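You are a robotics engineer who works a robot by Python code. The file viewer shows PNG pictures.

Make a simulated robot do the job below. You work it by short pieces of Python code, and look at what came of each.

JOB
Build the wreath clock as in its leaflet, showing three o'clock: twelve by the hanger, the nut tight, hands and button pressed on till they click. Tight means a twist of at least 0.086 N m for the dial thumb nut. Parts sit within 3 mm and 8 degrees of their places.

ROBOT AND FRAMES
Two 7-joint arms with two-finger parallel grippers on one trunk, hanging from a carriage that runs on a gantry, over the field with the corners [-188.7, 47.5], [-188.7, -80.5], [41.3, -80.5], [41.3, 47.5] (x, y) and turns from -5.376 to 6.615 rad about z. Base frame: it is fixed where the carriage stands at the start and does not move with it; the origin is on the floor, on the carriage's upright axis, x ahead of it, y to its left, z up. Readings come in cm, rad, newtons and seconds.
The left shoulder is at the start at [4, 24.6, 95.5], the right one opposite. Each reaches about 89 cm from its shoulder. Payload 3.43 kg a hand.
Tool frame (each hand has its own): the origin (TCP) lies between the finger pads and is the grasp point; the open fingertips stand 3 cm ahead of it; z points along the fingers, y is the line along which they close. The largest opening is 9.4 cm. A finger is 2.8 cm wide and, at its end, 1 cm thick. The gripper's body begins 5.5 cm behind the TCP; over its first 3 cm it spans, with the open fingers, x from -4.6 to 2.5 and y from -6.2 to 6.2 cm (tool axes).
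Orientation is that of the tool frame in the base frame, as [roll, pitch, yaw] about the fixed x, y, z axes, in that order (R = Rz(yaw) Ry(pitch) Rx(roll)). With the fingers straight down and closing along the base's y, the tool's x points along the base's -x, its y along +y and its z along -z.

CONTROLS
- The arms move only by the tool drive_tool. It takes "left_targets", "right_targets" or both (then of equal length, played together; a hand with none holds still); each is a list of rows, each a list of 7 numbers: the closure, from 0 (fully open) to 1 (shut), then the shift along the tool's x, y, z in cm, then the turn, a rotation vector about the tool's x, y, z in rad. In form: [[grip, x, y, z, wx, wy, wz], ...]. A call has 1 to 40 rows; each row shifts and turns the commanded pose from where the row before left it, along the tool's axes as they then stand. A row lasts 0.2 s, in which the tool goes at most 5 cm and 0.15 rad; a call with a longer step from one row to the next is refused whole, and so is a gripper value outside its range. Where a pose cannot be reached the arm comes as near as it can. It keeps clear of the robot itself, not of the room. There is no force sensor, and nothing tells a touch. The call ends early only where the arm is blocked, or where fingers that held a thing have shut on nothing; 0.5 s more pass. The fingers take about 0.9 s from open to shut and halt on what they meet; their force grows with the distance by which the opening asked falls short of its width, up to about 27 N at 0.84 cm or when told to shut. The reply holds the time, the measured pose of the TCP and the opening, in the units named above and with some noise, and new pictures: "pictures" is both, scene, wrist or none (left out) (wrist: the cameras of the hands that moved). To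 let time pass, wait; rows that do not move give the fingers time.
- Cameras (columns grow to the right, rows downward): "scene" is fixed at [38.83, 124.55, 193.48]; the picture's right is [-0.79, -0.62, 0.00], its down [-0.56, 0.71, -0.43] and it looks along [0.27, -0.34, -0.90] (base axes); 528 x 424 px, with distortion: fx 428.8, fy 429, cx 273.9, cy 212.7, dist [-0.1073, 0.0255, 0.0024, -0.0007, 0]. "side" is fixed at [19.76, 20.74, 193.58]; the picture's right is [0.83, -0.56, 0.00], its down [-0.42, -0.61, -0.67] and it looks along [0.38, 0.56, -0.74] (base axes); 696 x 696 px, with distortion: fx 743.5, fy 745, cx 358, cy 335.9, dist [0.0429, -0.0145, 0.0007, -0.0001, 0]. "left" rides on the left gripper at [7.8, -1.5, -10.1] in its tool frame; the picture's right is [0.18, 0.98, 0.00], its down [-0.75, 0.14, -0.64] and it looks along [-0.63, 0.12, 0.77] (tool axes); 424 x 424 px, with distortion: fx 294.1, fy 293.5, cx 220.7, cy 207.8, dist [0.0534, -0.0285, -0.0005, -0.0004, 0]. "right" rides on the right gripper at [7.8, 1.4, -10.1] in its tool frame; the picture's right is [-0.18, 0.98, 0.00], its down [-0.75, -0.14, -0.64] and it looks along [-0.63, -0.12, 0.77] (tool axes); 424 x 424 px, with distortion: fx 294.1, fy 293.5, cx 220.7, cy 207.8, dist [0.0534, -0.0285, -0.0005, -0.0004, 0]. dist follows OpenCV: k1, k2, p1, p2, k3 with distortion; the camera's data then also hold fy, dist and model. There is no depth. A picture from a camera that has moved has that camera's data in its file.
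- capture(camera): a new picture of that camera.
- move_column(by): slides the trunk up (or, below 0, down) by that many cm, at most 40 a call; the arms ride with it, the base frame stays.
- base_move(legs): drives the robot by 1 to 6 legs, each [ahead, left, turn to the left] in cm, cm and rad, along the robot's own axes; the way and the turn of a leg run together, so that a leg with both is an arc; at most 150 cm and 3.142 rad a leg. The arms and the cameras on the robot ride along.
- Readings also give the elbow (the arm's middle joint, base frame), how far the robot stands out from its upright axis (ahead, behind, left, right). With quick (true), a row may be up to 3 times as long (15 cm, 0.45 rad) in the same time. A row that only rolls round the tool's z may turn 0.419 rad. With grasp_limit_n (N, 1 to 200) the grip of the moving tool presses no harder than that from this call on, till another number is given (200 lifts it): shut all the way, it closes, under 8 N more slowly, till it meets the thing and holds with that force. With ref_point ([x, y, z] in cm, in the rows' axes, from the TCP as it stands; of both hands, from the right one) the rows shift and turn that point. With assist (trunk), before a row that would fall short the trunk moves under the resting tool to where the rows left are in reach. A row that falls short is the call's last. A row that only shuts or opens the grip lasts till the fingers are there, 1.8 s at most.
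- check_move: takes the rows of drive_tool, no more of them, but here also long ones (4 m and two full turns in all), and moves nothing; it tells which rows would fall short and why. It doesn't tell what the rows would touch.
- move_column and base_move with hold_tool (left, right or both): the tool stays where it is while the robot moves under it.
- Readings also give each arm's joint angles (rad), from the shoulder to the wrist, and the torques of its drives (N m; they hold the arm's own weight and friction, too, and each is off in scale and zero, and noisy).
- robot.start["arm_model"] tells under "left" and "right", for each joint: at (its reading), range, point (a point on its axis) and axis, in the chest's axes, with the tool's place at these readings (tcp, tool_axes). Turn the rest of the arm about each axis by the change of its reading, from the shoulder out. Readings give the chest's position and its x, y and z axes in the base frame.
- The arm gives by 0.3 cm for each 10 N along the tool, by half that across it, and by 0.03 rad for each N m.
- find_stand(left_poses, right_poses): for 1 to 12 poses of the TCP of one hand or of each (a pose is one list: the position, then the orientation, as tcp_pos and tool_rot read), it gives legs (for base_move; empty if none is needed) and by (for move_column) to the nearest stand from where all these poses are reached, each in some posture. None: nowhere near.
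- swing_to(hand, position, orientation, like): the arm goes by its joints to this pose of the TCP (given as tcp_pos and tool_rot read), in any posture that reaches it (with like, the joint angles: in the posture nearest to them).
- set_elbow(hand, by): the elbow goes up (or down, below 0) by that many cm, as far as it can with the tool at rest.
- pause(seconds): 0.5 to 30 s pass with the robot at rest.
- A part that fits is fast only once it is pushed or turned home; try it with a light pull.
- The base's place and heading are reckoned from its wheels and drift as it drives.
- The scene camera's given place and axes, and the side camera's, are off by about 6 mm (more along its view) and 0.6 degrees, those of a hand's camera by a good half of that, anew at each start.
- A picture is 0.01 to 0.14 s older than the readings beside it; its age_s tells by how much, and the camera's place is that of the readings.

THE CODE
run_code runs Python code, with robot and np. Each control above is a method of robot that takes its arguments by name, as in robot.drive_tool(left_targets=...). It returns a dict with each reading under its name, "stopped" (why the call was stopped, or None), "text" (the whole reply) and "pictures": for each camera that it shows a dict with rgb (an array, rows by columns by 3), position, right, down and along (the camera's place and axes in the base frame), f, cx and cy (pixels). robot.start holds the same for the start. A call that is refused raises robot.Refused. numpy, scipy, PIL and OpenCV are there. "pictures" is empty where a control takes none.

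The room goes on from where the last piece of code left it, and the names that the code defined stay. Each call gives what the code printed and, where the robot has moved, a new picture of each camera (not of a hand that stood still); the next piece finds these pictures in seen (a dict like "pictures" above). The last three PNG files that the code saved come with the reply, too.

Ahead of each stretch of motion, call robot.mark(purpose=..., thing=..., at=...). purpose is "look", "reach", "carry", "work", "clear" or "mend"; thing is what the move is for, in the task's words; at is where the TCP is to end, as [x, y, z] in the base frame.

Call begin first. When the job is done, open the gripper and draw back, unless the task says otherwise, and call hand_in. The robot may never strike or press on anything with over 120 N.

Request:
begin()

```text
The code runs in /workdir/runs/start0.
t: 0.0
left_tcp_pos: [34.79, 51.91, 113.05]
left_tool_rot: [3.141, 0.001, 3.141]
left_width: 9.4
left_joint angles: [2.655, -0.045, 2.154, 1.272, -1.459, 1.998, 0.771]
left_joint torques: [14.09, -5.46, -5.87, -5.79, -0.29, -0.25, -0.11]
left_elbow: [21.27, 25.76, 124.87]
right_tcp_pos: [38.56, 6.59, 111.16]
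right_tool_rot: [-3.141, 0.0, 3.141]
right_width: 9.41
right_joint angles: [2.557, -0.089, -2.196, 1.079, 1.436, 1.99, -0.838]
right_joint torques: [14.5, 7.46, 4.07, -7.1, 0.02, -0.17, -0.05]
right_elbow: [23.83, -19.1, 122.12]
trunk travel left (down, up): [-34.8, 43.3]
robot x, y, heading: [0.18, 0.15, -0.001]
stands out: [49.6, 9.4, 58.1, 31.1]
chest position: [-0.01, -0.02, 95.55]
chest axes: [[1.0, 0.0, 0.0], [0.0, 1.0, 0.0], [0.0, 0.0, 1.0]]
at 0 s; pictures: scene, right, left, side
```

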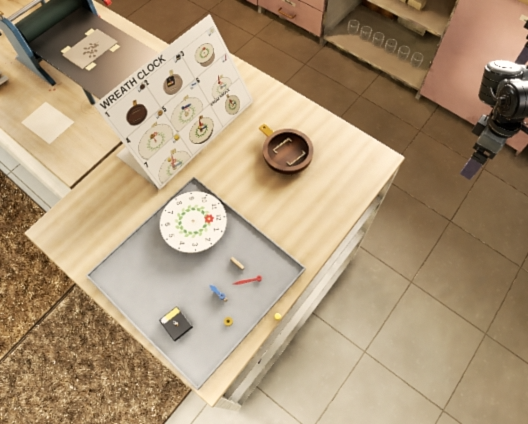

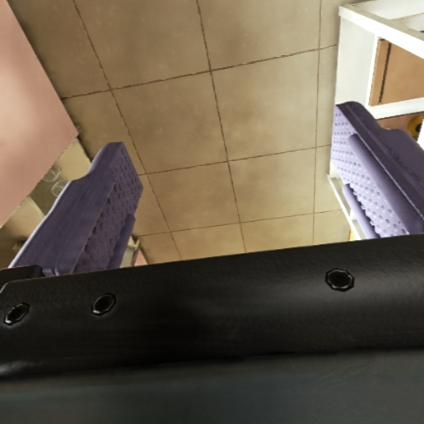

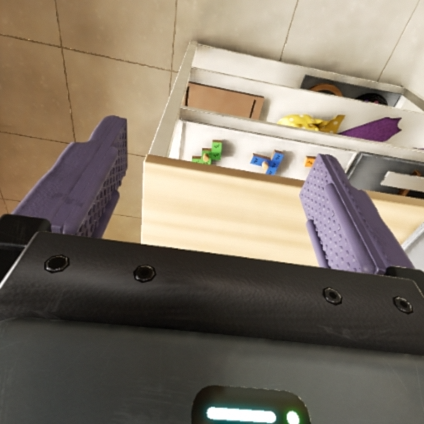

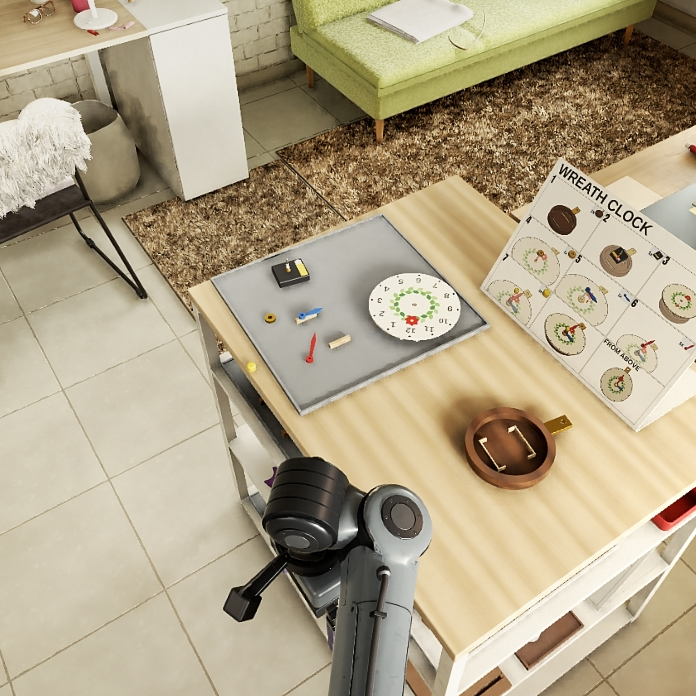

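```python
import cv2, json
from PIL import Image
S=robot.start
print(S.keys())
for k,v in S.items():
    if k not in('pictures','text'): print(k,v)
for c,p in S['pictures'].items():
    print(c,{k:v for k,v in p.items() if k!='rgb'})
def crop(im,x0,y0,x1,y1,s,name):
    a=im[y0:y1,x0:x1]
    a=cv2.resize(a,None,fx=s,fy=s,interpolation=cv2.INTER_CUBIC)
    Image.fromarray(np.clip(a,0,255).astype(np.uint8)).save(name)
crop(S['pictures']['side']['rgb'],470,145,696,440,4,'a.png')
crop(S['pictures']['scene']['rgb'],85,5,265,200,6,'b.png')
crop(S['pictures']['side']['rgb'],200,200,500,430,4,'c.png')
```

```text
dict_keys(['stopped', 'text', 't', 'left_tcp_pos', 'left_tool_rot', 'left_width', 'left_joint angles', 'left_joint torques', 'left_elbow', 'right_tcp_pos', 'right_tool_rot', 'right_width', 'right_joint angles', 'right_joint torques', 'right_elbow', 'trunk travel left (down, up)', 'robot x, y, heading', 'stands out', 'chest position', 'chest axes', 'pictures', 'arm_model'])
stopped None
t 0.0
left_tcp_pos [34.79, 51.91, 113.05]
left_tool_rot [3.141, 0.001, 3.141]
left_width 9.4
left_joint angles [2.655, -0.045, 2.154, 1.272, -1.459, 1.998, 0.771]
left_joint torques [14.09, -5.46, -5.87, -5.79, -0.29, -0.25, -0.11]
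left_elbow [21.27, 25.76, 124.87]
right_tcp_pos [38.56, 6.59, 111.16]
right_tool_rot [-3.141, 0.0, 3.141]
right_width 9.41
right_joint angles [2.557, -0.089, -2.196, 1.079, 1.436, 1.99, -0.838]
right_joint torques [14.5, 7.46, 4.07, -7.1, 0.02, -0.17, -0.05]
right_elbow [23.83, -19.1, 122.12]
trunk travel left (down, up) [-34.8, 43.3]
robot x, y, heading [0.18, 0.15, -0.001]
stands out [49.6, 9.4, 58.1, 31.1]
chest position [-0.01, -0.02, 95.55]
chest axes [[1.0, 0.0, 0.0], [0.0, 1.0, 0.0], [0.0, 0.0, 1.0]]
arm_model {'left': {'at': [2.65534, -0.04608, 2.15426, 1.27147, -1.45822, 1.99875, 0.77231], 'range': [[-1.15192, 2.96706], [-0.40143, 2.56563], [-2.56563, 2.56563], [0.03491, 2.51327], [-1.46608, 1.46608], [-2.00713, 2.00713], [-3.00197, 3.00197]], 'point': [[4.0, 17.32, 0.0], [4.0, 24.62, 0.0], [8.74, 24.15, 8.98], [21.39, 25.66, 29.22], [39.88, 46.92, 33.4], [34.78, 51.88, 36.64], [34.78, 51.88, 31.14]], 'axis': [[0.0, -1.0, 0.0], [-0.8841, 0.0, 0.4673], [-0.4668, 0.0461, -0.8832], [-0.726, 0.5504, 0.4124], [-0.2972, 0.2898, -0.9098], [-0.6978, -0.7163, -0.0002], [-0.0001, -0.0002, 1.0]], 'slides': [False, False, False, False, False, False, False], 'tcp': [34.79, 51.89, 17.64], 'tool_axes': [[-1.0, 0.0001, -0.0001], [0.0001, 1.0, 0.0002], [0.0001, 0.0002, -1.0]]}, 'right': {'at': [2.55673, -0.08936, -2.19545, 1.07792, 1.43588, 1.99037, -0.83811], 'range': [[-1.15192, 2.96706], [-0.40143, 2.56563], [-2.56563, 2.56563], [0.03491, 2.51327], [-1.46608, 1.46608], [-2.00713, 2.00713], [-3.00197, 3.00197]], 'point': [[4.0, -17.32, 0.0], [4.0, -24.62, 0.0], [9.59, -23.71, 8.44], [24.03, -19.07, 26.94], [43.41, 1.32, 31.36], [38.63, 6.63, 34.55], [38.63, 6.63, 29.05]], 'axis': [[0.0, -1.0, 0.0], [0.8338, 0.0, -0.552], [0.5498, 0.0893, 0.8305], [-0.7052, 0.5825, 0.4043], [0.2726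, -0.3036, 0.913], [-0.7435, -0.6688, -0.0005], [-0.0001, 0.0008, -1.0]], 'slides': [False, False, False, False, False, False, False], 'tcp': [38.63, 6.64, 15.55], 'tool_axes': [[-1.0, 0.0001, 0.0001], [0.0001, 1.0, 0.0008], [-0.0001, 0.0008, -1.0]]}}
scene {'position': array([ 38.83, 124.55, 193.48]), 'right': array([-0.7857, -0.6186,  0.    ]), 'down': array([-0.5581,  0.7088, -0.4316]), 'along': array([ 0.267 , -0.3391, -0.9021]), 'f': 428.8, 'cx': 273.9, 'cy': 212.7, 'fy': 429.0, 'dist': array([-0.1073,  0.0255,  0.0024, -0.0007,  0.    ]), 'model': 'radial', 'age_s': 0.075}
right {'position': array([ 30.88,   8.04, 121.19]), 'right': array([1.849e-01, 9.828e-01, 4.000e-04]), 'down': array([ 0.7544, -0.1421,  0.6409]), 'along': array([ 0.6299, -0.1182, -0.7676]), 'f': 294.1, 'cx': 220.7, 'cy': 207.8, 'fy': 293.5, 'dist': array([ 0.0534, -0.0285, -0.0005, -0.0004,  0.    ]), 'model': 'radial', 'age_s': 0.091}
left {'position': array([ 26.97,  50.39, 123.17]), 'right': array([-1.835e-01,  9.830e-01,  3.000e-04]), 'down': array([0.7547, 0.1406, 0.6409]), 'along': array([ 0.6299,  0.1178, -0.7676]), 'f': 294.1, 'cx': 220.7, 'cy': 207.8, 'fy': 293.5, 'dist': array([ 0.0534, -0.0285, -0.0005, -0.0004,  0.    ]), 'model': 'radial', 'age_s': 0.084}
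side {'position': array([ 19.76,  20.74, 193.58]), 'right': array([ 0.8268, -0.5625,  0.    ]), 'down': array([-0.4163, -0.6118, -0.6726]), 'along': array([ 0.3783,  0.5561, -0.74  ]), 'f': 743.5, 'cx': 358.0, 'cy': 335.9, 'fy': 745.0, 'dist': array([ 0.0429, -0.0145,  0.0007, -0.0001,  0.    ]), 'model': 'radial', 'age_s': 0.093}
at 0 s; pictures: a.png, b.png, c.png
```

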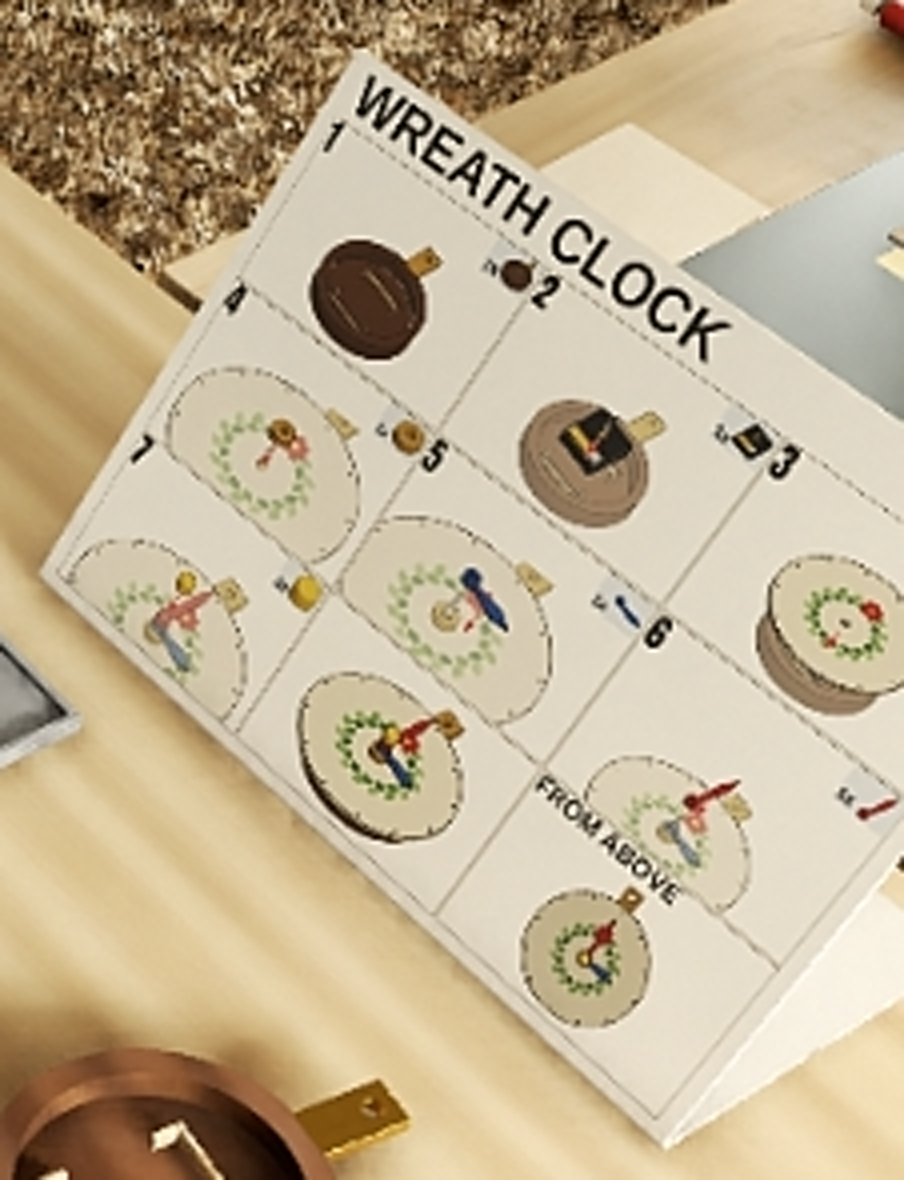

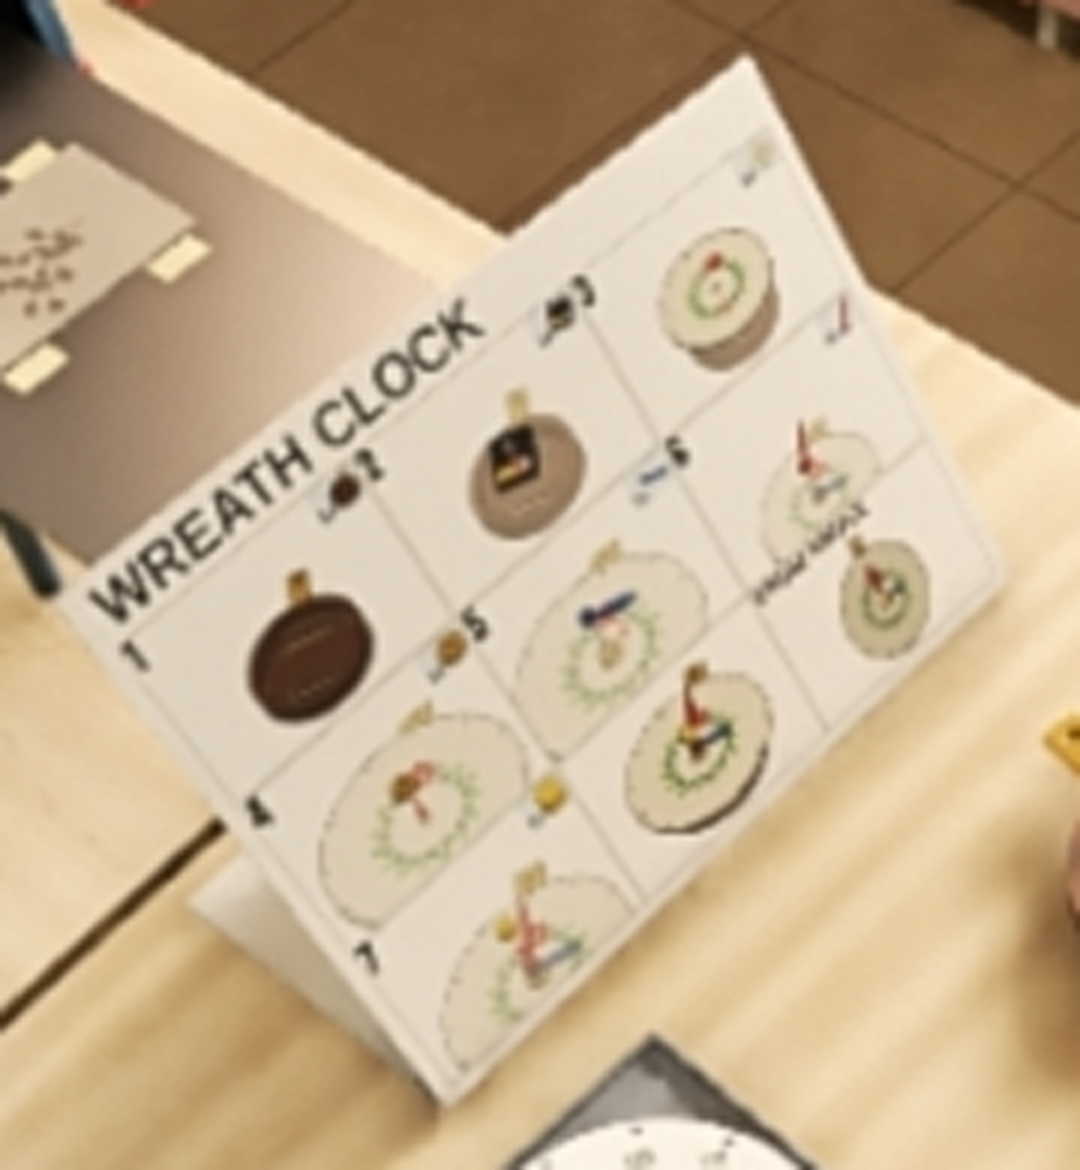

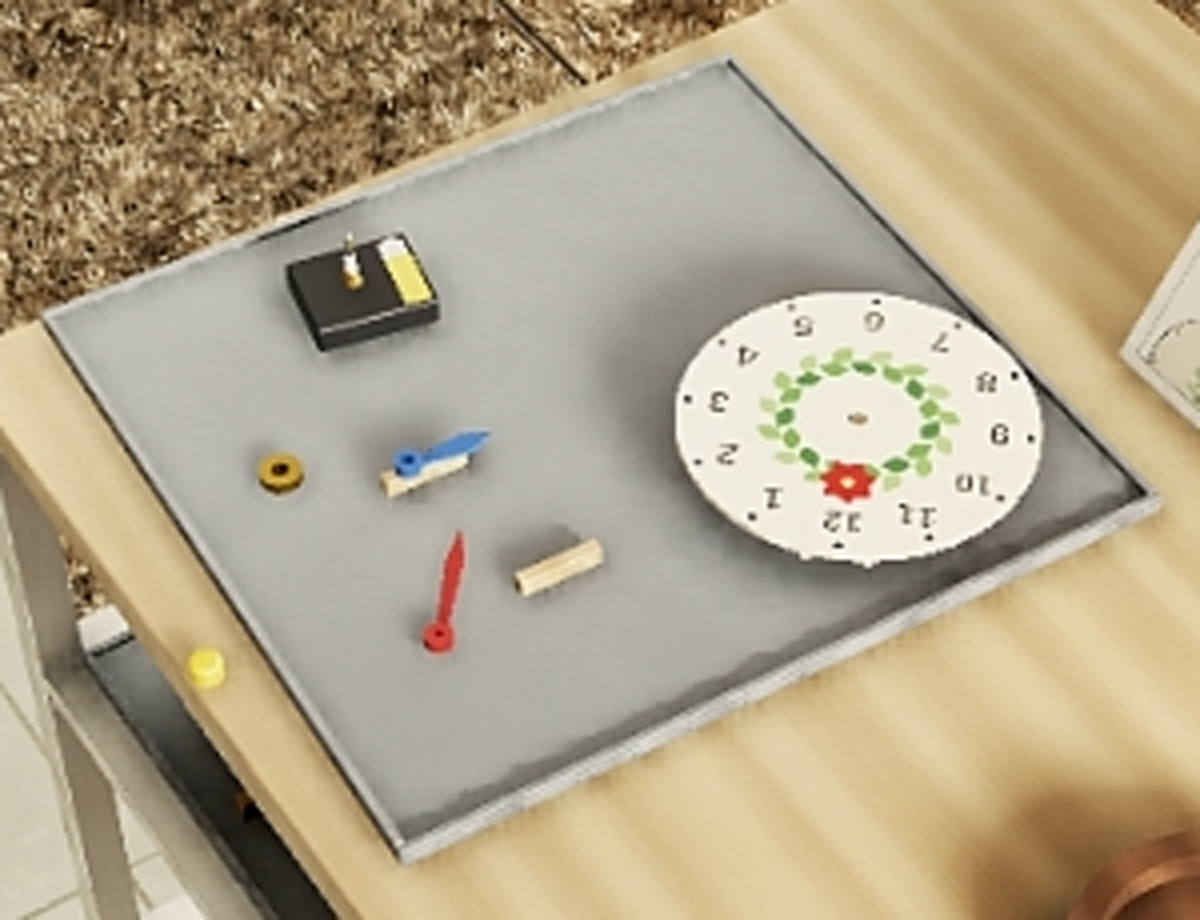

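```python
def avgcap(cam,n=8):
    ims=[]
    for i in range(n):
        r=robot.capture(camera=cam)
        p=r['pictures'][cam]; ims.append(p['rgb'].astype(np.float32))
    p=dict(p); p['rgb']=np.mean(ims,0); p['std']=np.std(ims,0).mean()
    return p,r
side0,r=avgcap('side',12); scene0,r=avgcap('scene',12)
print(side0['std'],scene0['std'],r['text'])
def rectify(im,pts,W,H,name):
    M=cv2.getPerspectiveTransform(np.float32(pts),np.float32([[0,0],[W,0],[W,H],[0,H]]))
    a=cv2.warpPerspective(im,M,(W,H),flags=cv2.INTER_LANCZOS4)
    Image.fromarray(np.clip(a,0,255).astype(np.uint8)).save(name)
rectify(side0['rgb'],[[560,157],[735,268],[636.5,431],[480,288]],1300,1100,'a.png')
rectify(scene0['rgb'],[[93,102],[209,14],[253,101],[159,189]],1300,1100,'b.png')
crop(side0['rgb'],450,390,590,500,8,'c.png')
```

```text
0.7134311 0.715587 taken
at 0 s; pictures: a.png, b.png, c.png
```

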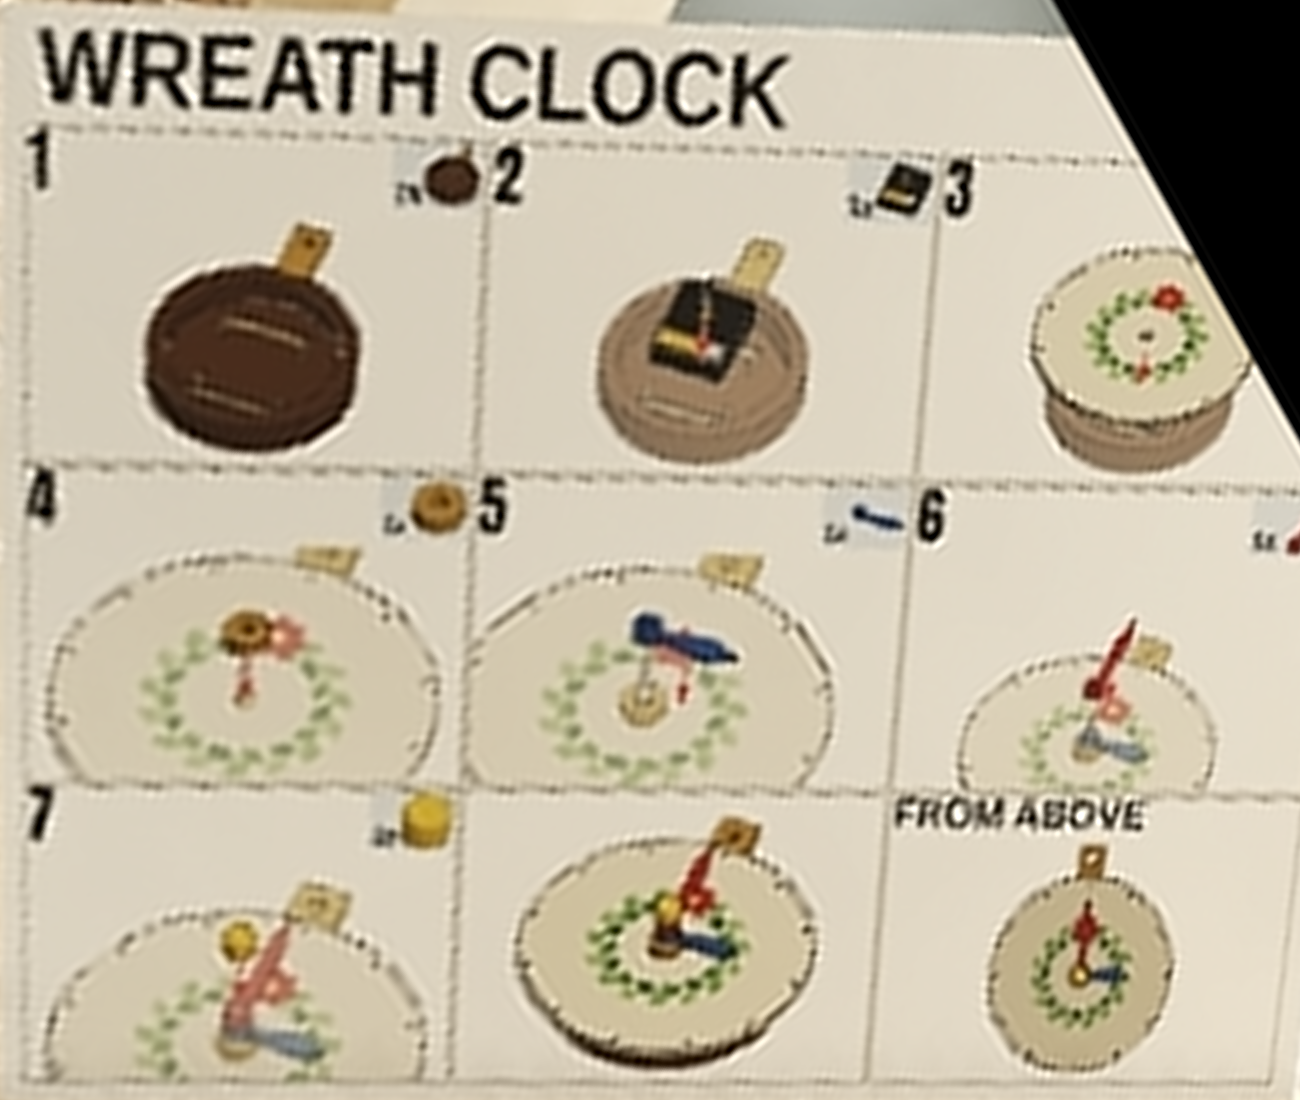

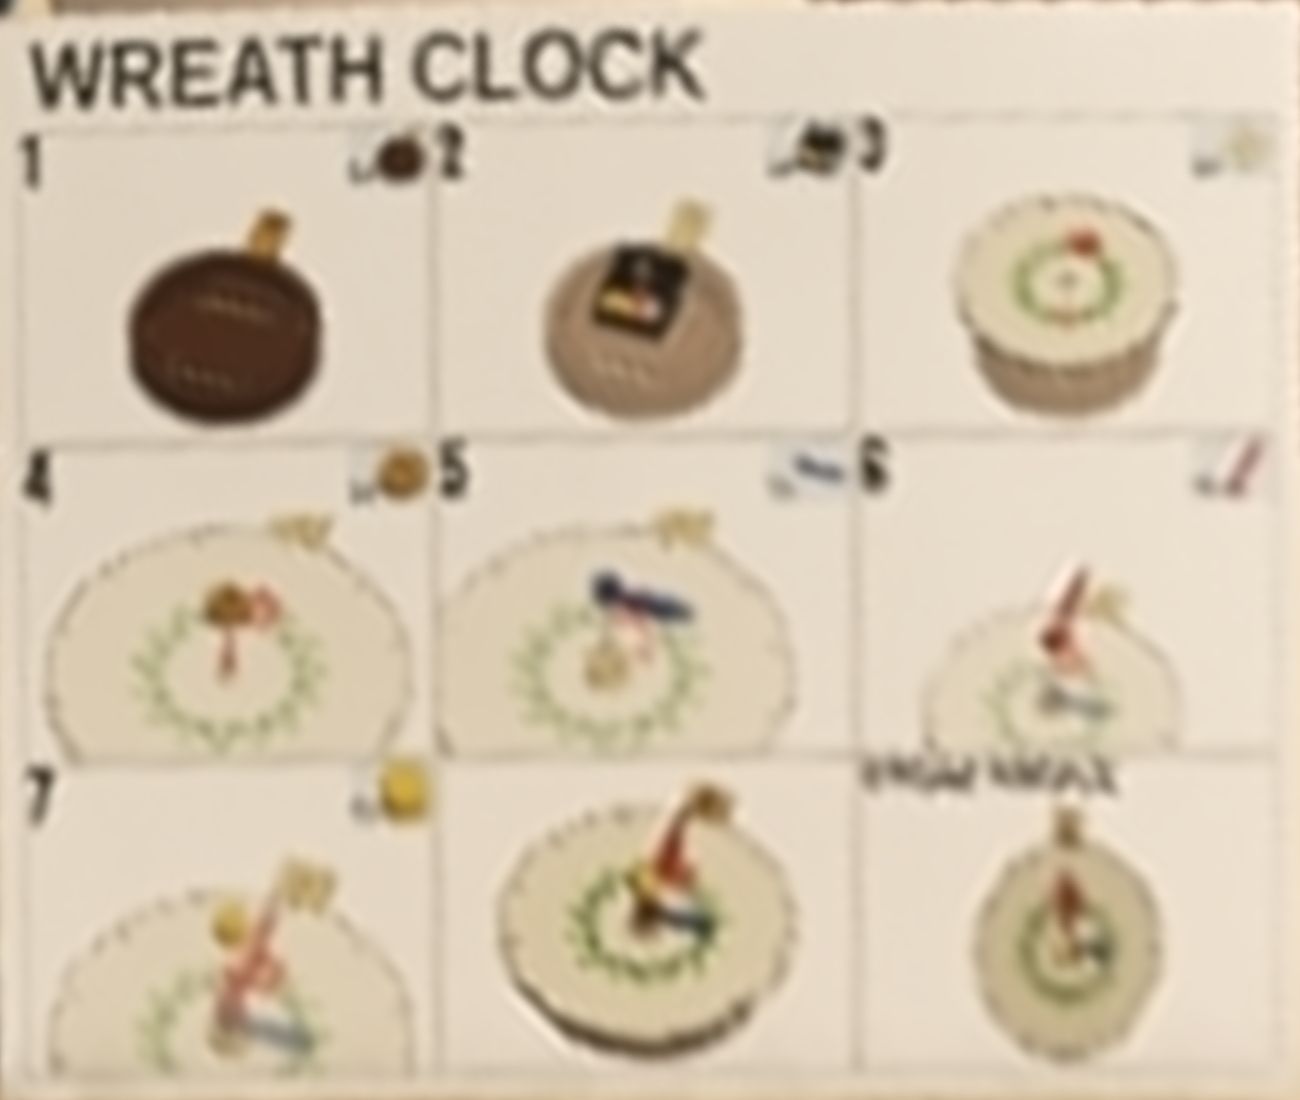

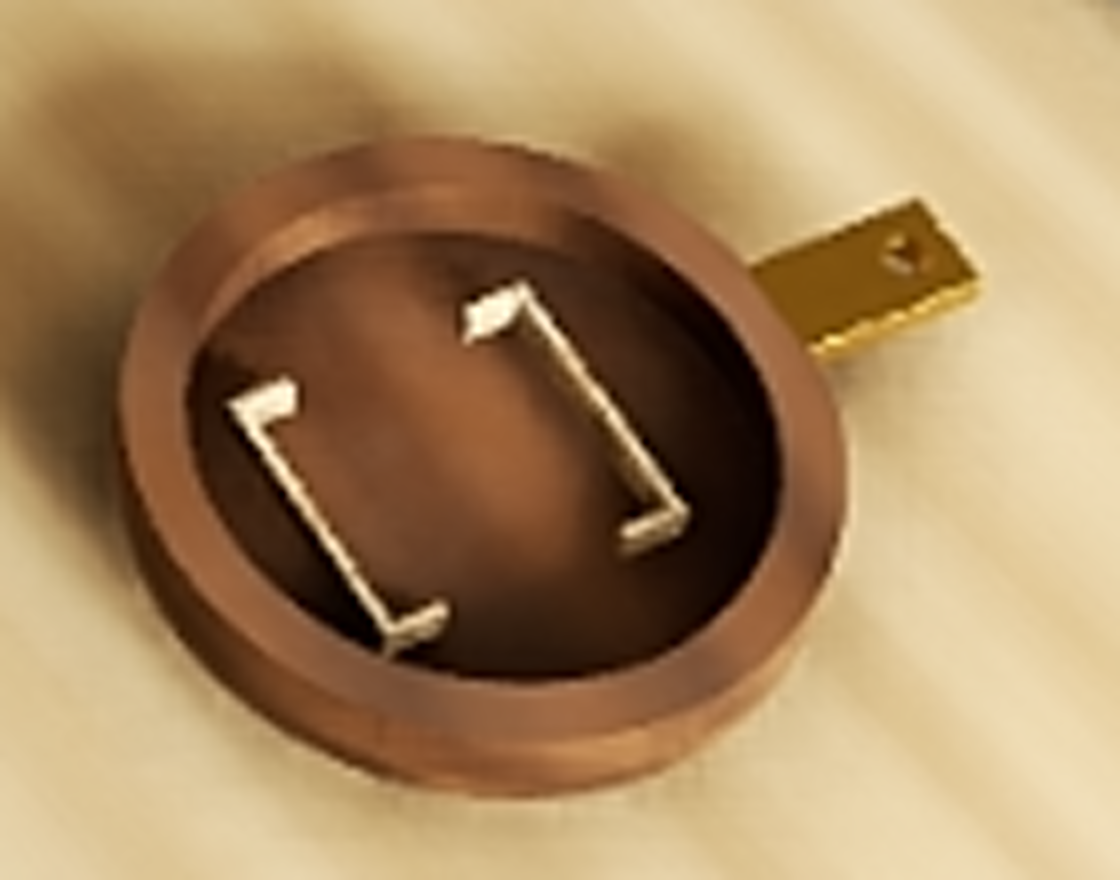

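```python
def crop(im,x0,y0,x1,y1,s,name,grid=10,marks=None,gamma=1.0):
    # output pixel (i,j) <-> source (x0+(i+.5)/s-.5)
    a=np.asarray(im,np.float32)[y0:y1,x0:x1]
    a=cv2.resize(a,None,fx=s,fy=s,interpolation=cv2.INTER_CUBIC)
    a=np.clip(a,0,255)
    if gamma!=1: a=255*(a/255)**gamma
    a=np.ascontiguousarray(a.astype(np.uint8))
    if grid:
        for x in range((x0//grid+1)*grid,x1,grid):
            X=int((x-x0+.5)*s); cv2.line(a,(X,0),(X,8),(255,0,255),1); cv2.putText(a,str(x),(X-12,20),0,0.4,(255,0,255),1)
        for y in range((y0//grid+1)*grid,y1,grid):
            Y=int((y-y0+.5)*s); cv2.line(a,(0,Y),(8,Y),(255,0,255),1); cv2.putText(a,str(y),(10,Y+4),0,0.4,(255,0,255),1)
    if marks is not None:
        for m in marks:
            cv2.circle(a,(int(round((m[0]-x0+.5)*s-.5)),int(round((m[1]-y0+.5)*s-.5))),1,(0,255,0) if len(m)<3 else m[2],-1)
    Image.fromarray(a).save(name)
crop(scene0['rgb'],150,245,295,350,8,'a.png')
crop(scene0['rgb'],250,115,325,185,12,'b.png')
crop(scene0['rgb'],150,170,240,265,10,'c.png')
```

```text
at 0 s; pictures: a.png, b.png, c.png
```

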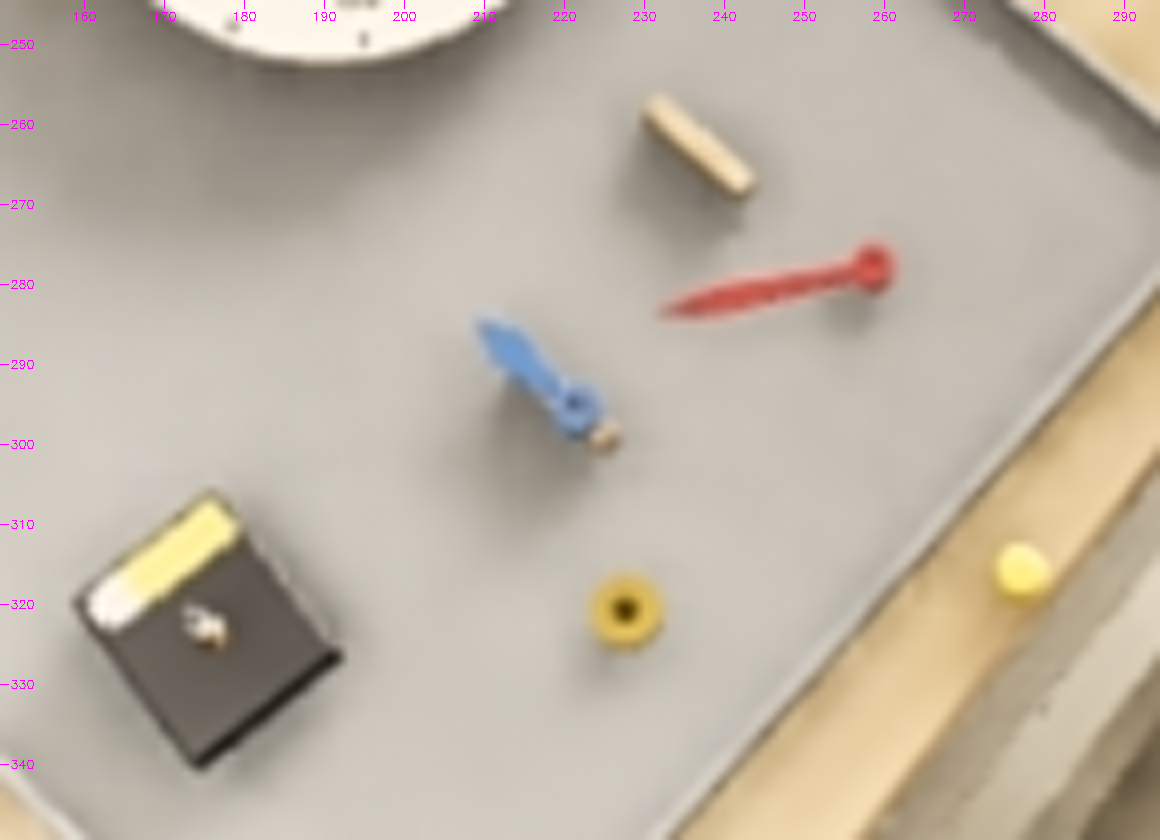

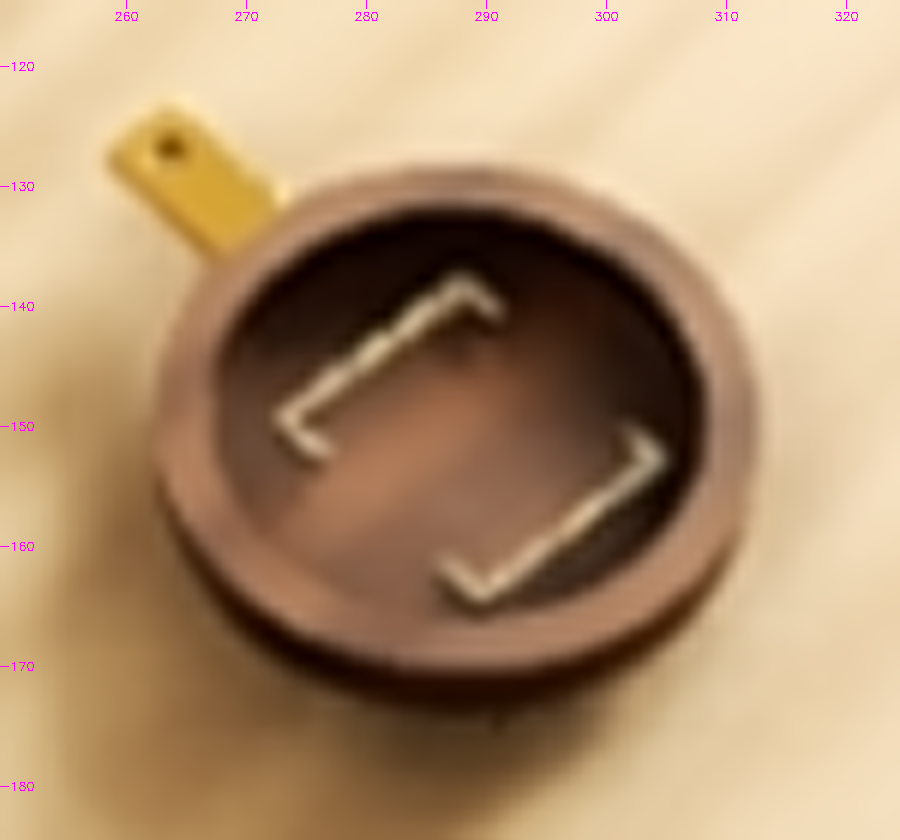

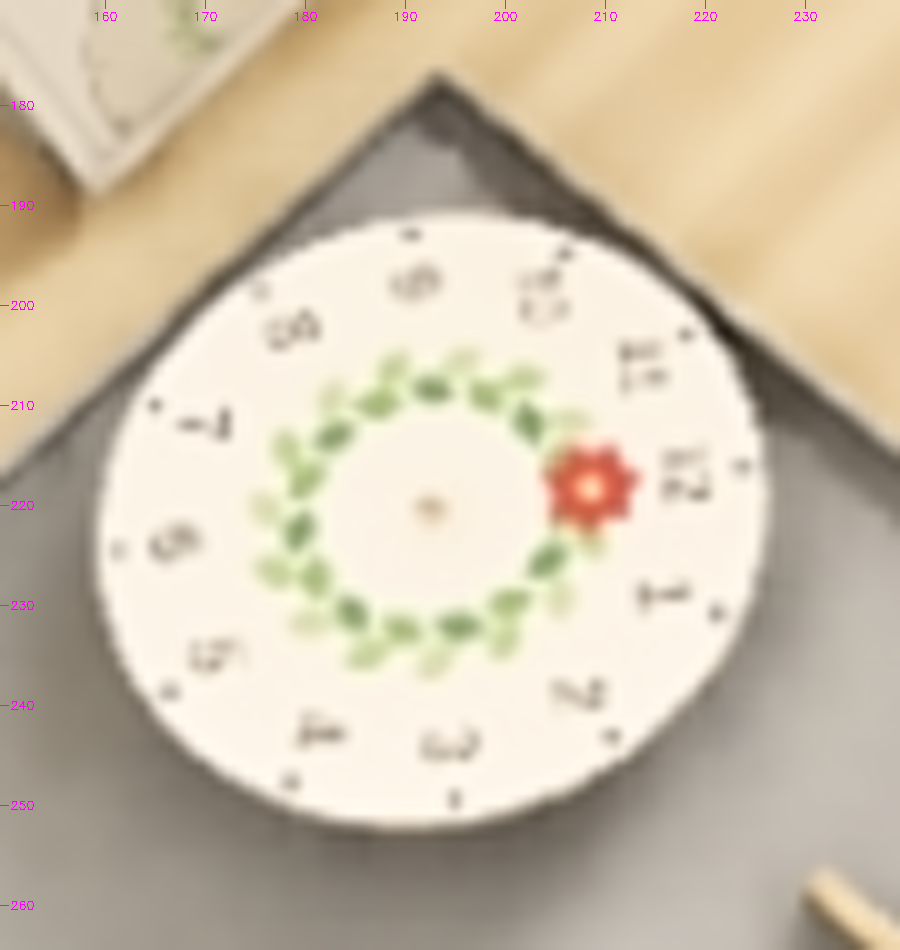

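```python
crop(side0['rgb'],240,250,360,380,9,'a.png')
crop(side0['rgb'],360,262,470,352,10,'b.png')
```

```text
at 0 s; pictures: a.png, b.png
```

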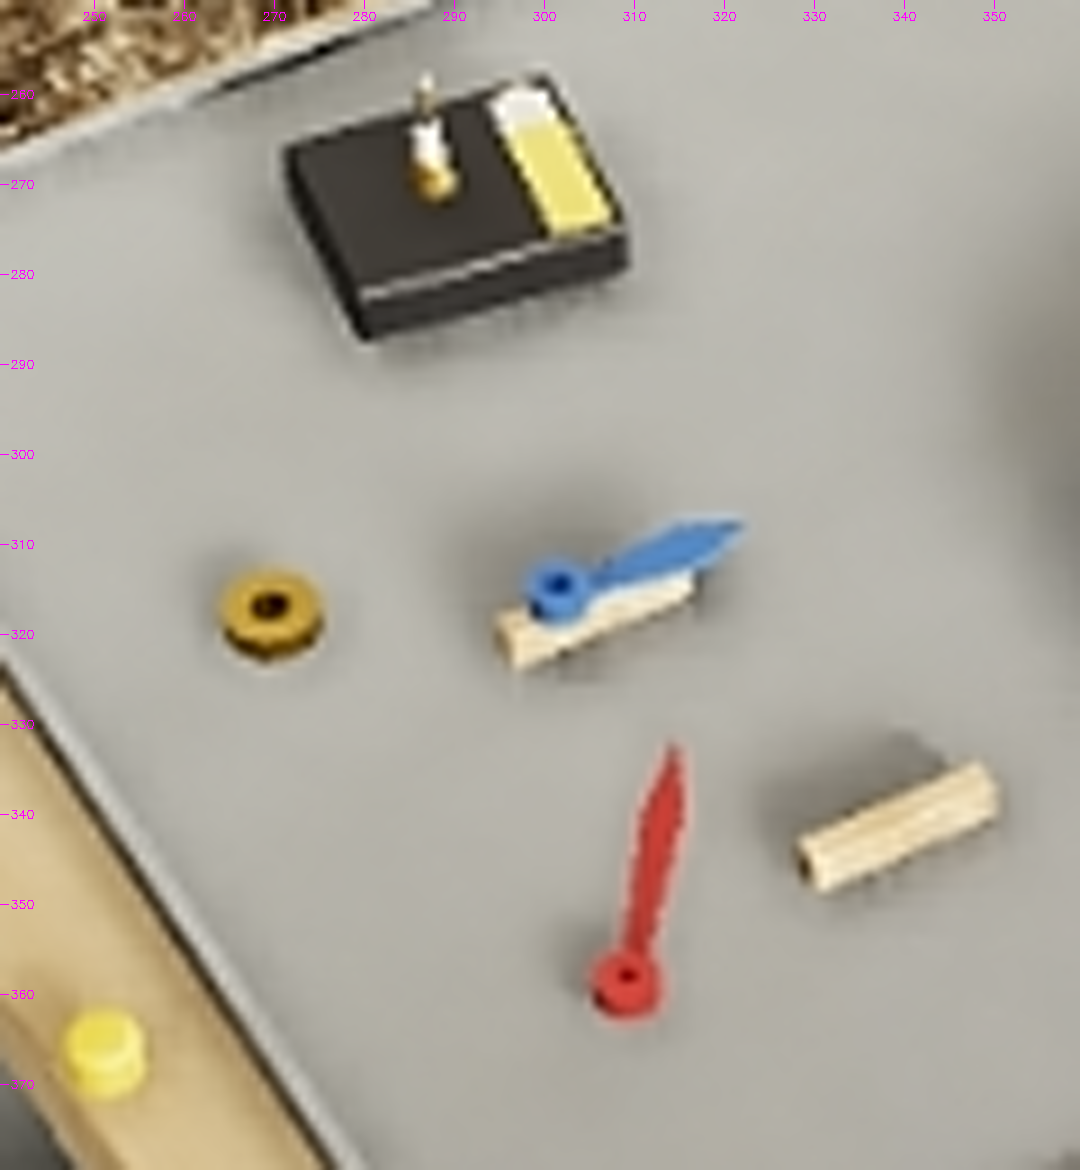

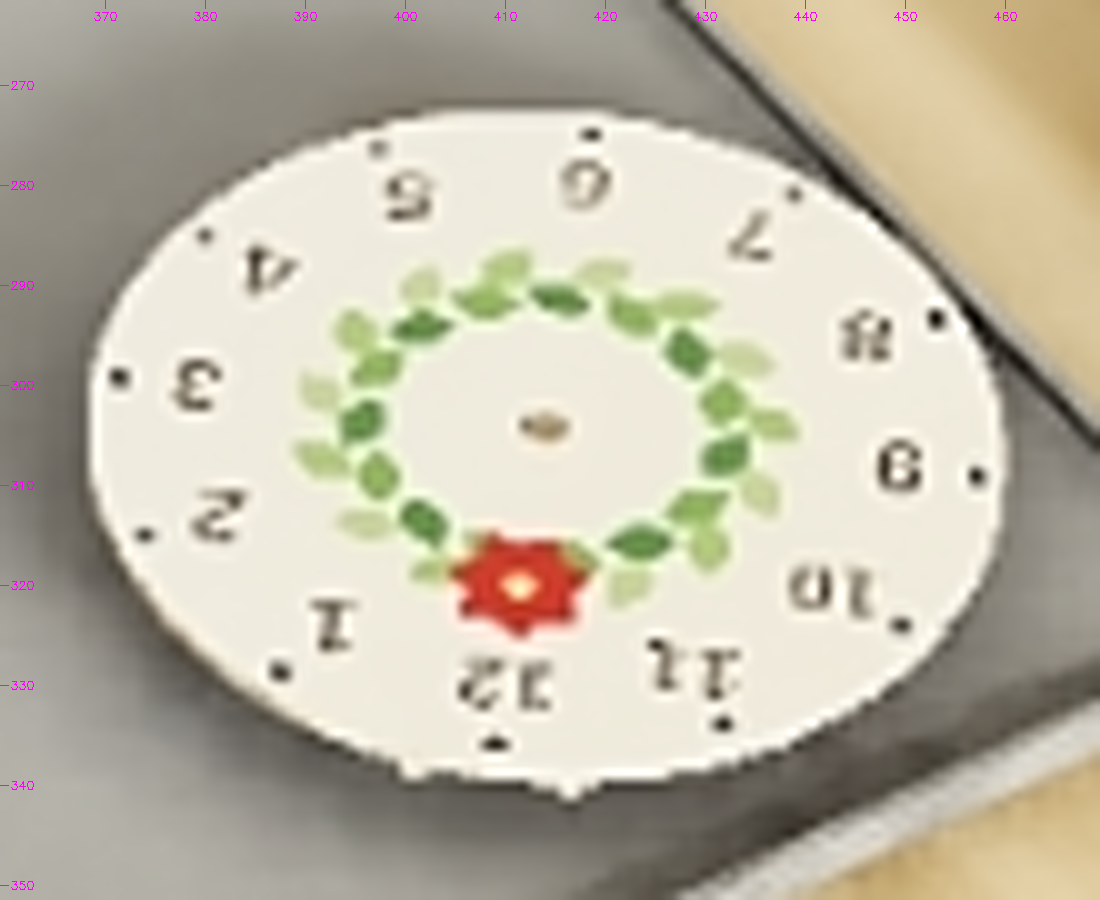

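```python
from scipy.spatial.transform import Rotation as Rot
from scipy.optimize import least_squares
np.set_printoptions(precision=3,suppress=True,linewidth=160)
def camK(p): return np.array([[p['f'],0,p['cx']],[0,p['fy'],p['cy']],[0,0,1.]])
def camR(p):
    M=np.array([p['right'],p['down'],p['along']],float).T
    u,s,vt=np.linalg.svd(M); return u@vt
def ray(p,uv):
    n=cv2.undistortPointsIter(np.array([[uv]],np.float64),camK(p),np.array(p['dist'],float),None,None,(3,50,1e-10))[0,0]
    d=camR(p)@np.array([n[0],n[1],1.]); return np.array(p['position'],float),d/np.linalg.norm(d)
def proj(p,X):
    X=np.atleast_2d(np.array(X,float)); Y=(X-np.array(p['position']))@camR(p)
    x=Y[:,0]/Y[:,2]; y=Y[:,1]/Y[:,2]; k1,k2,p1,p2,k3=p['dist']; r2=x*x+y*y
    g=1+k1*r2+k2*r2**2+k3*r2**3
    xd=x*g+2*p1*x*y+p2*(r2+2*x*x); yd=y*g+p1*(r2+2*y*y)+2*p2*x*y
    return np.stack([p['f']*xd+p['cx'],p['fy']*yd+p['cy']],1)
def onz(p,uv,z):
    o,d=ray(p,uv); return o+d*(z-o[2])/d[2]
def tri(obs):
    A=np.zeros((3,3));b=np.zeros(3);rs=[]
    for p,uv in obs:
        o,d=ray(p,uv);M=np.eye(3)-np.outer(d,d);A+=M;b+=M@o;rs.append((o,M))
    X=np.linalg.solve(A,b); return X,[round(float(np.linalg.norm(M@(X-o))),3) for o,M in rs]
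def U(x0,y0,s): return lambda i,j:(x0+(i+.5)/s-.5,y0+(j+.5)/s-.5)
sa=U(150,245,8);sb=U(250,115,12);sc=U(150,170,10)
da=U(240,250,9);db=U(360,262,10);dc=U(450,390,8)
pairs={
'nut':(sa(626,609),da(271,605)),
'hourhub':(sa(576,402),da(559,584)),
'hourtip':(sa(476,317),da(746,523)),
'minhub':(sa(873,265),da(627,975)),
'mintip':(sa(657,315),da(674,738)),
'button':(sa(1021,567),da(103,1037)),
'mv1':(sa(197,762),da(285,150)),
'mv2':(sa(338,648),da(360,292)),
'mv3':(sa(212,490),da(626,222)),
'mv4':(sa(72,600),da(546,74)),
'dialc':(sc(430,508),db(545,426)),
'd12':(sc(742,466),db(495,743)),
'd3':(sc(455,799),db(119,377)),
'd6':(sc(118,550),db(591,134)),
'd9':(sc(410,234),db(977,476)),
'd1':(sc(716,613),db(281,672)),
'd2':(sc(613,737),db(145,535)),
'd4':(sc(291,781),db(205,236)),
'd5':(sc(170,692),db(378,148)),
'd7':(sc(155,405),db(794,194)),
'd8':(sc(261,291),db(936,318)),
'd10':(sc(565,253),db(902,625)),
'd11':(sc(686,335),db(722,723)),
'flower':(sc(590,488),db(519,585)),
'hanghole':(sb(170,147),dc(904,254)),
'br1':(sb(279,416),dc(524,285)),
'br2':(sb(464,277),dc(686,513)),
'br3':(sb(662,458),dc(391,637)),
'br4':(sb(483,598),dc(230,403)),
}
P0={}
for k,(a,b) in pairs.items():
    X,e=tri([(scene0,a),(side0,b)]);P0[k]=X;print(k,X,e)
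for k,a,b in [('tabA',(404.5,157),(455,657)),('tabB',(212,404),(188,289)),('tabC',(25,234),(457,175)),('trayA',(304.5,268.5),(301,414)),('trayB',(198,389),(211,279)),('trayC',(88,274),(382,214)),('trayD',(193,177),(490,325)),('leafTL',(93,102),(560,157)),('leafBL',(159,189),(480,288)),('leafBR',(253,101),(636.5,431))]:
    X,e=tri([(scene0,a),(side0,b)]);P0[k]=X;print(k,X,e)
```

```text
nut [ 61.722 114.652  87.292] [0.774, 0.774]
hourhub [ 66.909 110.812  88.229] [0.708, 0.708]
hourtip [ 71.49  110.607  87.586] [0.799, 0.799]
minhub [ 62.688 101.324  87.082] [0.736, 0.736]
mintip [ 67.219 106.814  86.637] [0.772, 0.772]
button [ 52.902 106.059  87.069] [0.68, 0.68]
mv1 [ 68.771 126.352  88.181] [0.864, 0.864]
mv2 [ 67.727 121.123  88.322] [0.882, 0.882]
mv3 [ 74.167 119.983  87.981] [0.823, 0.823]
mv4 [ 75.186 125.224  88.111] [0.847, 0.847]
dialc [ 86.521 100.281  88.603] [0.759, 0.759]
d12 [80.671 94.103 88.579] [0.733, 0.733]
d3 [ 80.245 106.063  88.745] [0.774, 0.774]
d6 [ 92.373 106.451  88.594] [0.771, 0.771]
d9 [92.749 94.431 88.53 ] [0.755, 0.755]
d1 [78.33  97.828 88.674] [0.731, 0.731]
d2 [ 78.145 102.191  88.779] [0.784, 0.784]
d4 [ 83.996 108.382  88.732] [0.775, 0.775]
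d5 [ 88.395 108.533  88.655] [0.84, 0.84]
d7 [ 94.677 102.692  88.591] [0.794, 0.794]
d8 [94.843 98.312 88.53 ] [0.786, 0.786]
d10 [88.98  92.166 88.49 ] [0.799, 0.799]
d11 [84.522 92.051 88.597] [0.751, 0.751]
flower [83.51  97.142 88.576] [0.758, 0.758]
hanghole [91.15  63.709 87.826] [0.656, 0.656]
br1 [84.247 68.04  87.065] [0.688, 0.688]
br2 [83.18  61.823 86.992] [0.649, 0.649]
br3 [76.078 63.069 86.88 ] [0.657, 0.657]
br4 [76.964 69.232 87.183] [0.639, 0.639]
tabA [51.853 44.282 84.868] [0.43, 0.43]
tabB [ 52.109 131.648  86.593] [0.748, 0.748]
tabC [123.985 132.48   84.66 ] [1.135, 1.135]
trayA [55.019 91.759 86.087] [0.718, 0.718]
trayB [ 56.976 131.15   87.091] [0.941, 0.941]
trayC [ 98.828 128.582  86.814] [0.897, 0.897]
trayD [97.225 89.322 85.778] [0.769, 0.769]
leafTL [117.356  97.642 112.355] [0.486, 0.486]
leafBL [102.319  98.366  85.853] [0.816, 0.816]
leafBR [101.93   56.099  85.126] [0.852, 0.852]
at 0 s; pictures: none, as the robot has not moved
```

```python
AM=robot.start['arm_model']
def rotm(ax,a):
    ax=np.array(ax,float);ax=ax/np.linalg.norm(ax);K=np.array([[0,-ax[2],ax[1]],[ax[2],0,-ax[0]],[-ax[1],ax[0],0]])
    return np.eye(3)+np.sin(a)*K+(1-np.cos(a))*K@K
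AMn={h:dict(at=np.array(m['at']),rng=np.array(m['range']),pt=np.array(m['point']),ax=np.array(m['axis'])/np.linalg.norm(m['axis'],axis=1)[:,None],tcp=np.array(m['tcp']),R=np.array(m['tool_axes']).T) for h,m in AM.items()}
def fk(h,q,full=False):
    m=AMn[h];R=np.eye(3);t=np.zeros(3);pts=[];axs=[]
    for i in range(7):
        pts.append(R@m['pt'][i]+t);axs.append(R@m['ax'][i])
        Ri=rotm(m['ax'][i],q[i]-m['at'][i]);ti=m['pt'][i]-Ri@m['pt'][i]
        t=R@ti+t;R=R@Ri
    p=R@m['tcp']+t;Rt=R@m['R']
    return (p,Rt,np.array(pts),np.array(axs)) if full else (p,Rt)
for h in('left','right'):
    p,R,pts,axs=fk(h,np.zeros(7),True);print(h,p);print(R);print(np.c_[pts,axs])
r=robot.capture(camera='left');print({k:v for k,v in r.items() if k!='pictures'})
ps=[];
for i in range(10):
    p=robot.capture(camera='left')['pictures']['left'];ps.append(np.r_[p['position'],p['along'],p['right']])
print(np.mean(ps,0),np.std(ps,0)*1000)
left0,_=avgcap('left',8);right0,_=avgcap('right',8)
crop(left0['rgb'],0,0,424,300,3,'a.png',grid=20,gamma=.7)
crop(right0['rgb'],0,0,424,300,3,'b.png',grid=20,gamma=.7)
crop(scene0['rgb'],448,40,528,190,7,'c.png',gamma=.7)
```

```text
left [  4.02   24.616 -89.004]
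[[-1.  0.  0.]
 [ 0.  1. -0.]
 [-0. -0. -1.]]
[[  4.     17.32    0.      0.     -1.      0.   ]
 [  4.     24.62    0.      1.      0.      0.   ]
 [  4.006  24.618 -10.165  -0.      0.      1.   ]
 [  7.133  24.622 -33.876   0.     -1.      0.   ]
 [  4.     24.619 -62.187   1.     -0.      0.   ]
 [  4.007  24.612 -70.004  -0.     -1.      0.   ]
 [  4.008  24.61  -75.504  -0.      0.      1.   ]]
right [  4.012 -24.608 -89.01 ]
[[-1. -0.  0.]
 [-0.  1.  0.]
 [-0.  0. -1.]]
[[  4.    -17.32    0.      0.     -1.      0.   ]
 [  4.    -24.62    0.     -1.      0.     -0.   ]
 [  3.999 -24.617 -10.164   0.      0.     -1.   ]
 [  7.124 -24.613 -33.882  -0.     -1.     -0.   ]
 [  4.    -24.607 -62.186  -1.     -0.     -0.   ]
 [  4.003 -24.607 -70.01    0.     -1.     -0.   ]
 [  4.008 -24.609 -75.51    0.      0.     -1.   ]]
{'stopped': None, 'text': 'taken', 'taken': ''}
[ 26.97   50.39  123.17    0.63    0.118  -0.768  -0.183   0.983   0.   ] [0. 0. 0. 0. 0. 0. 0. 0. 0.]
at 0 s; pictures: a.png, b.png, c.png
```

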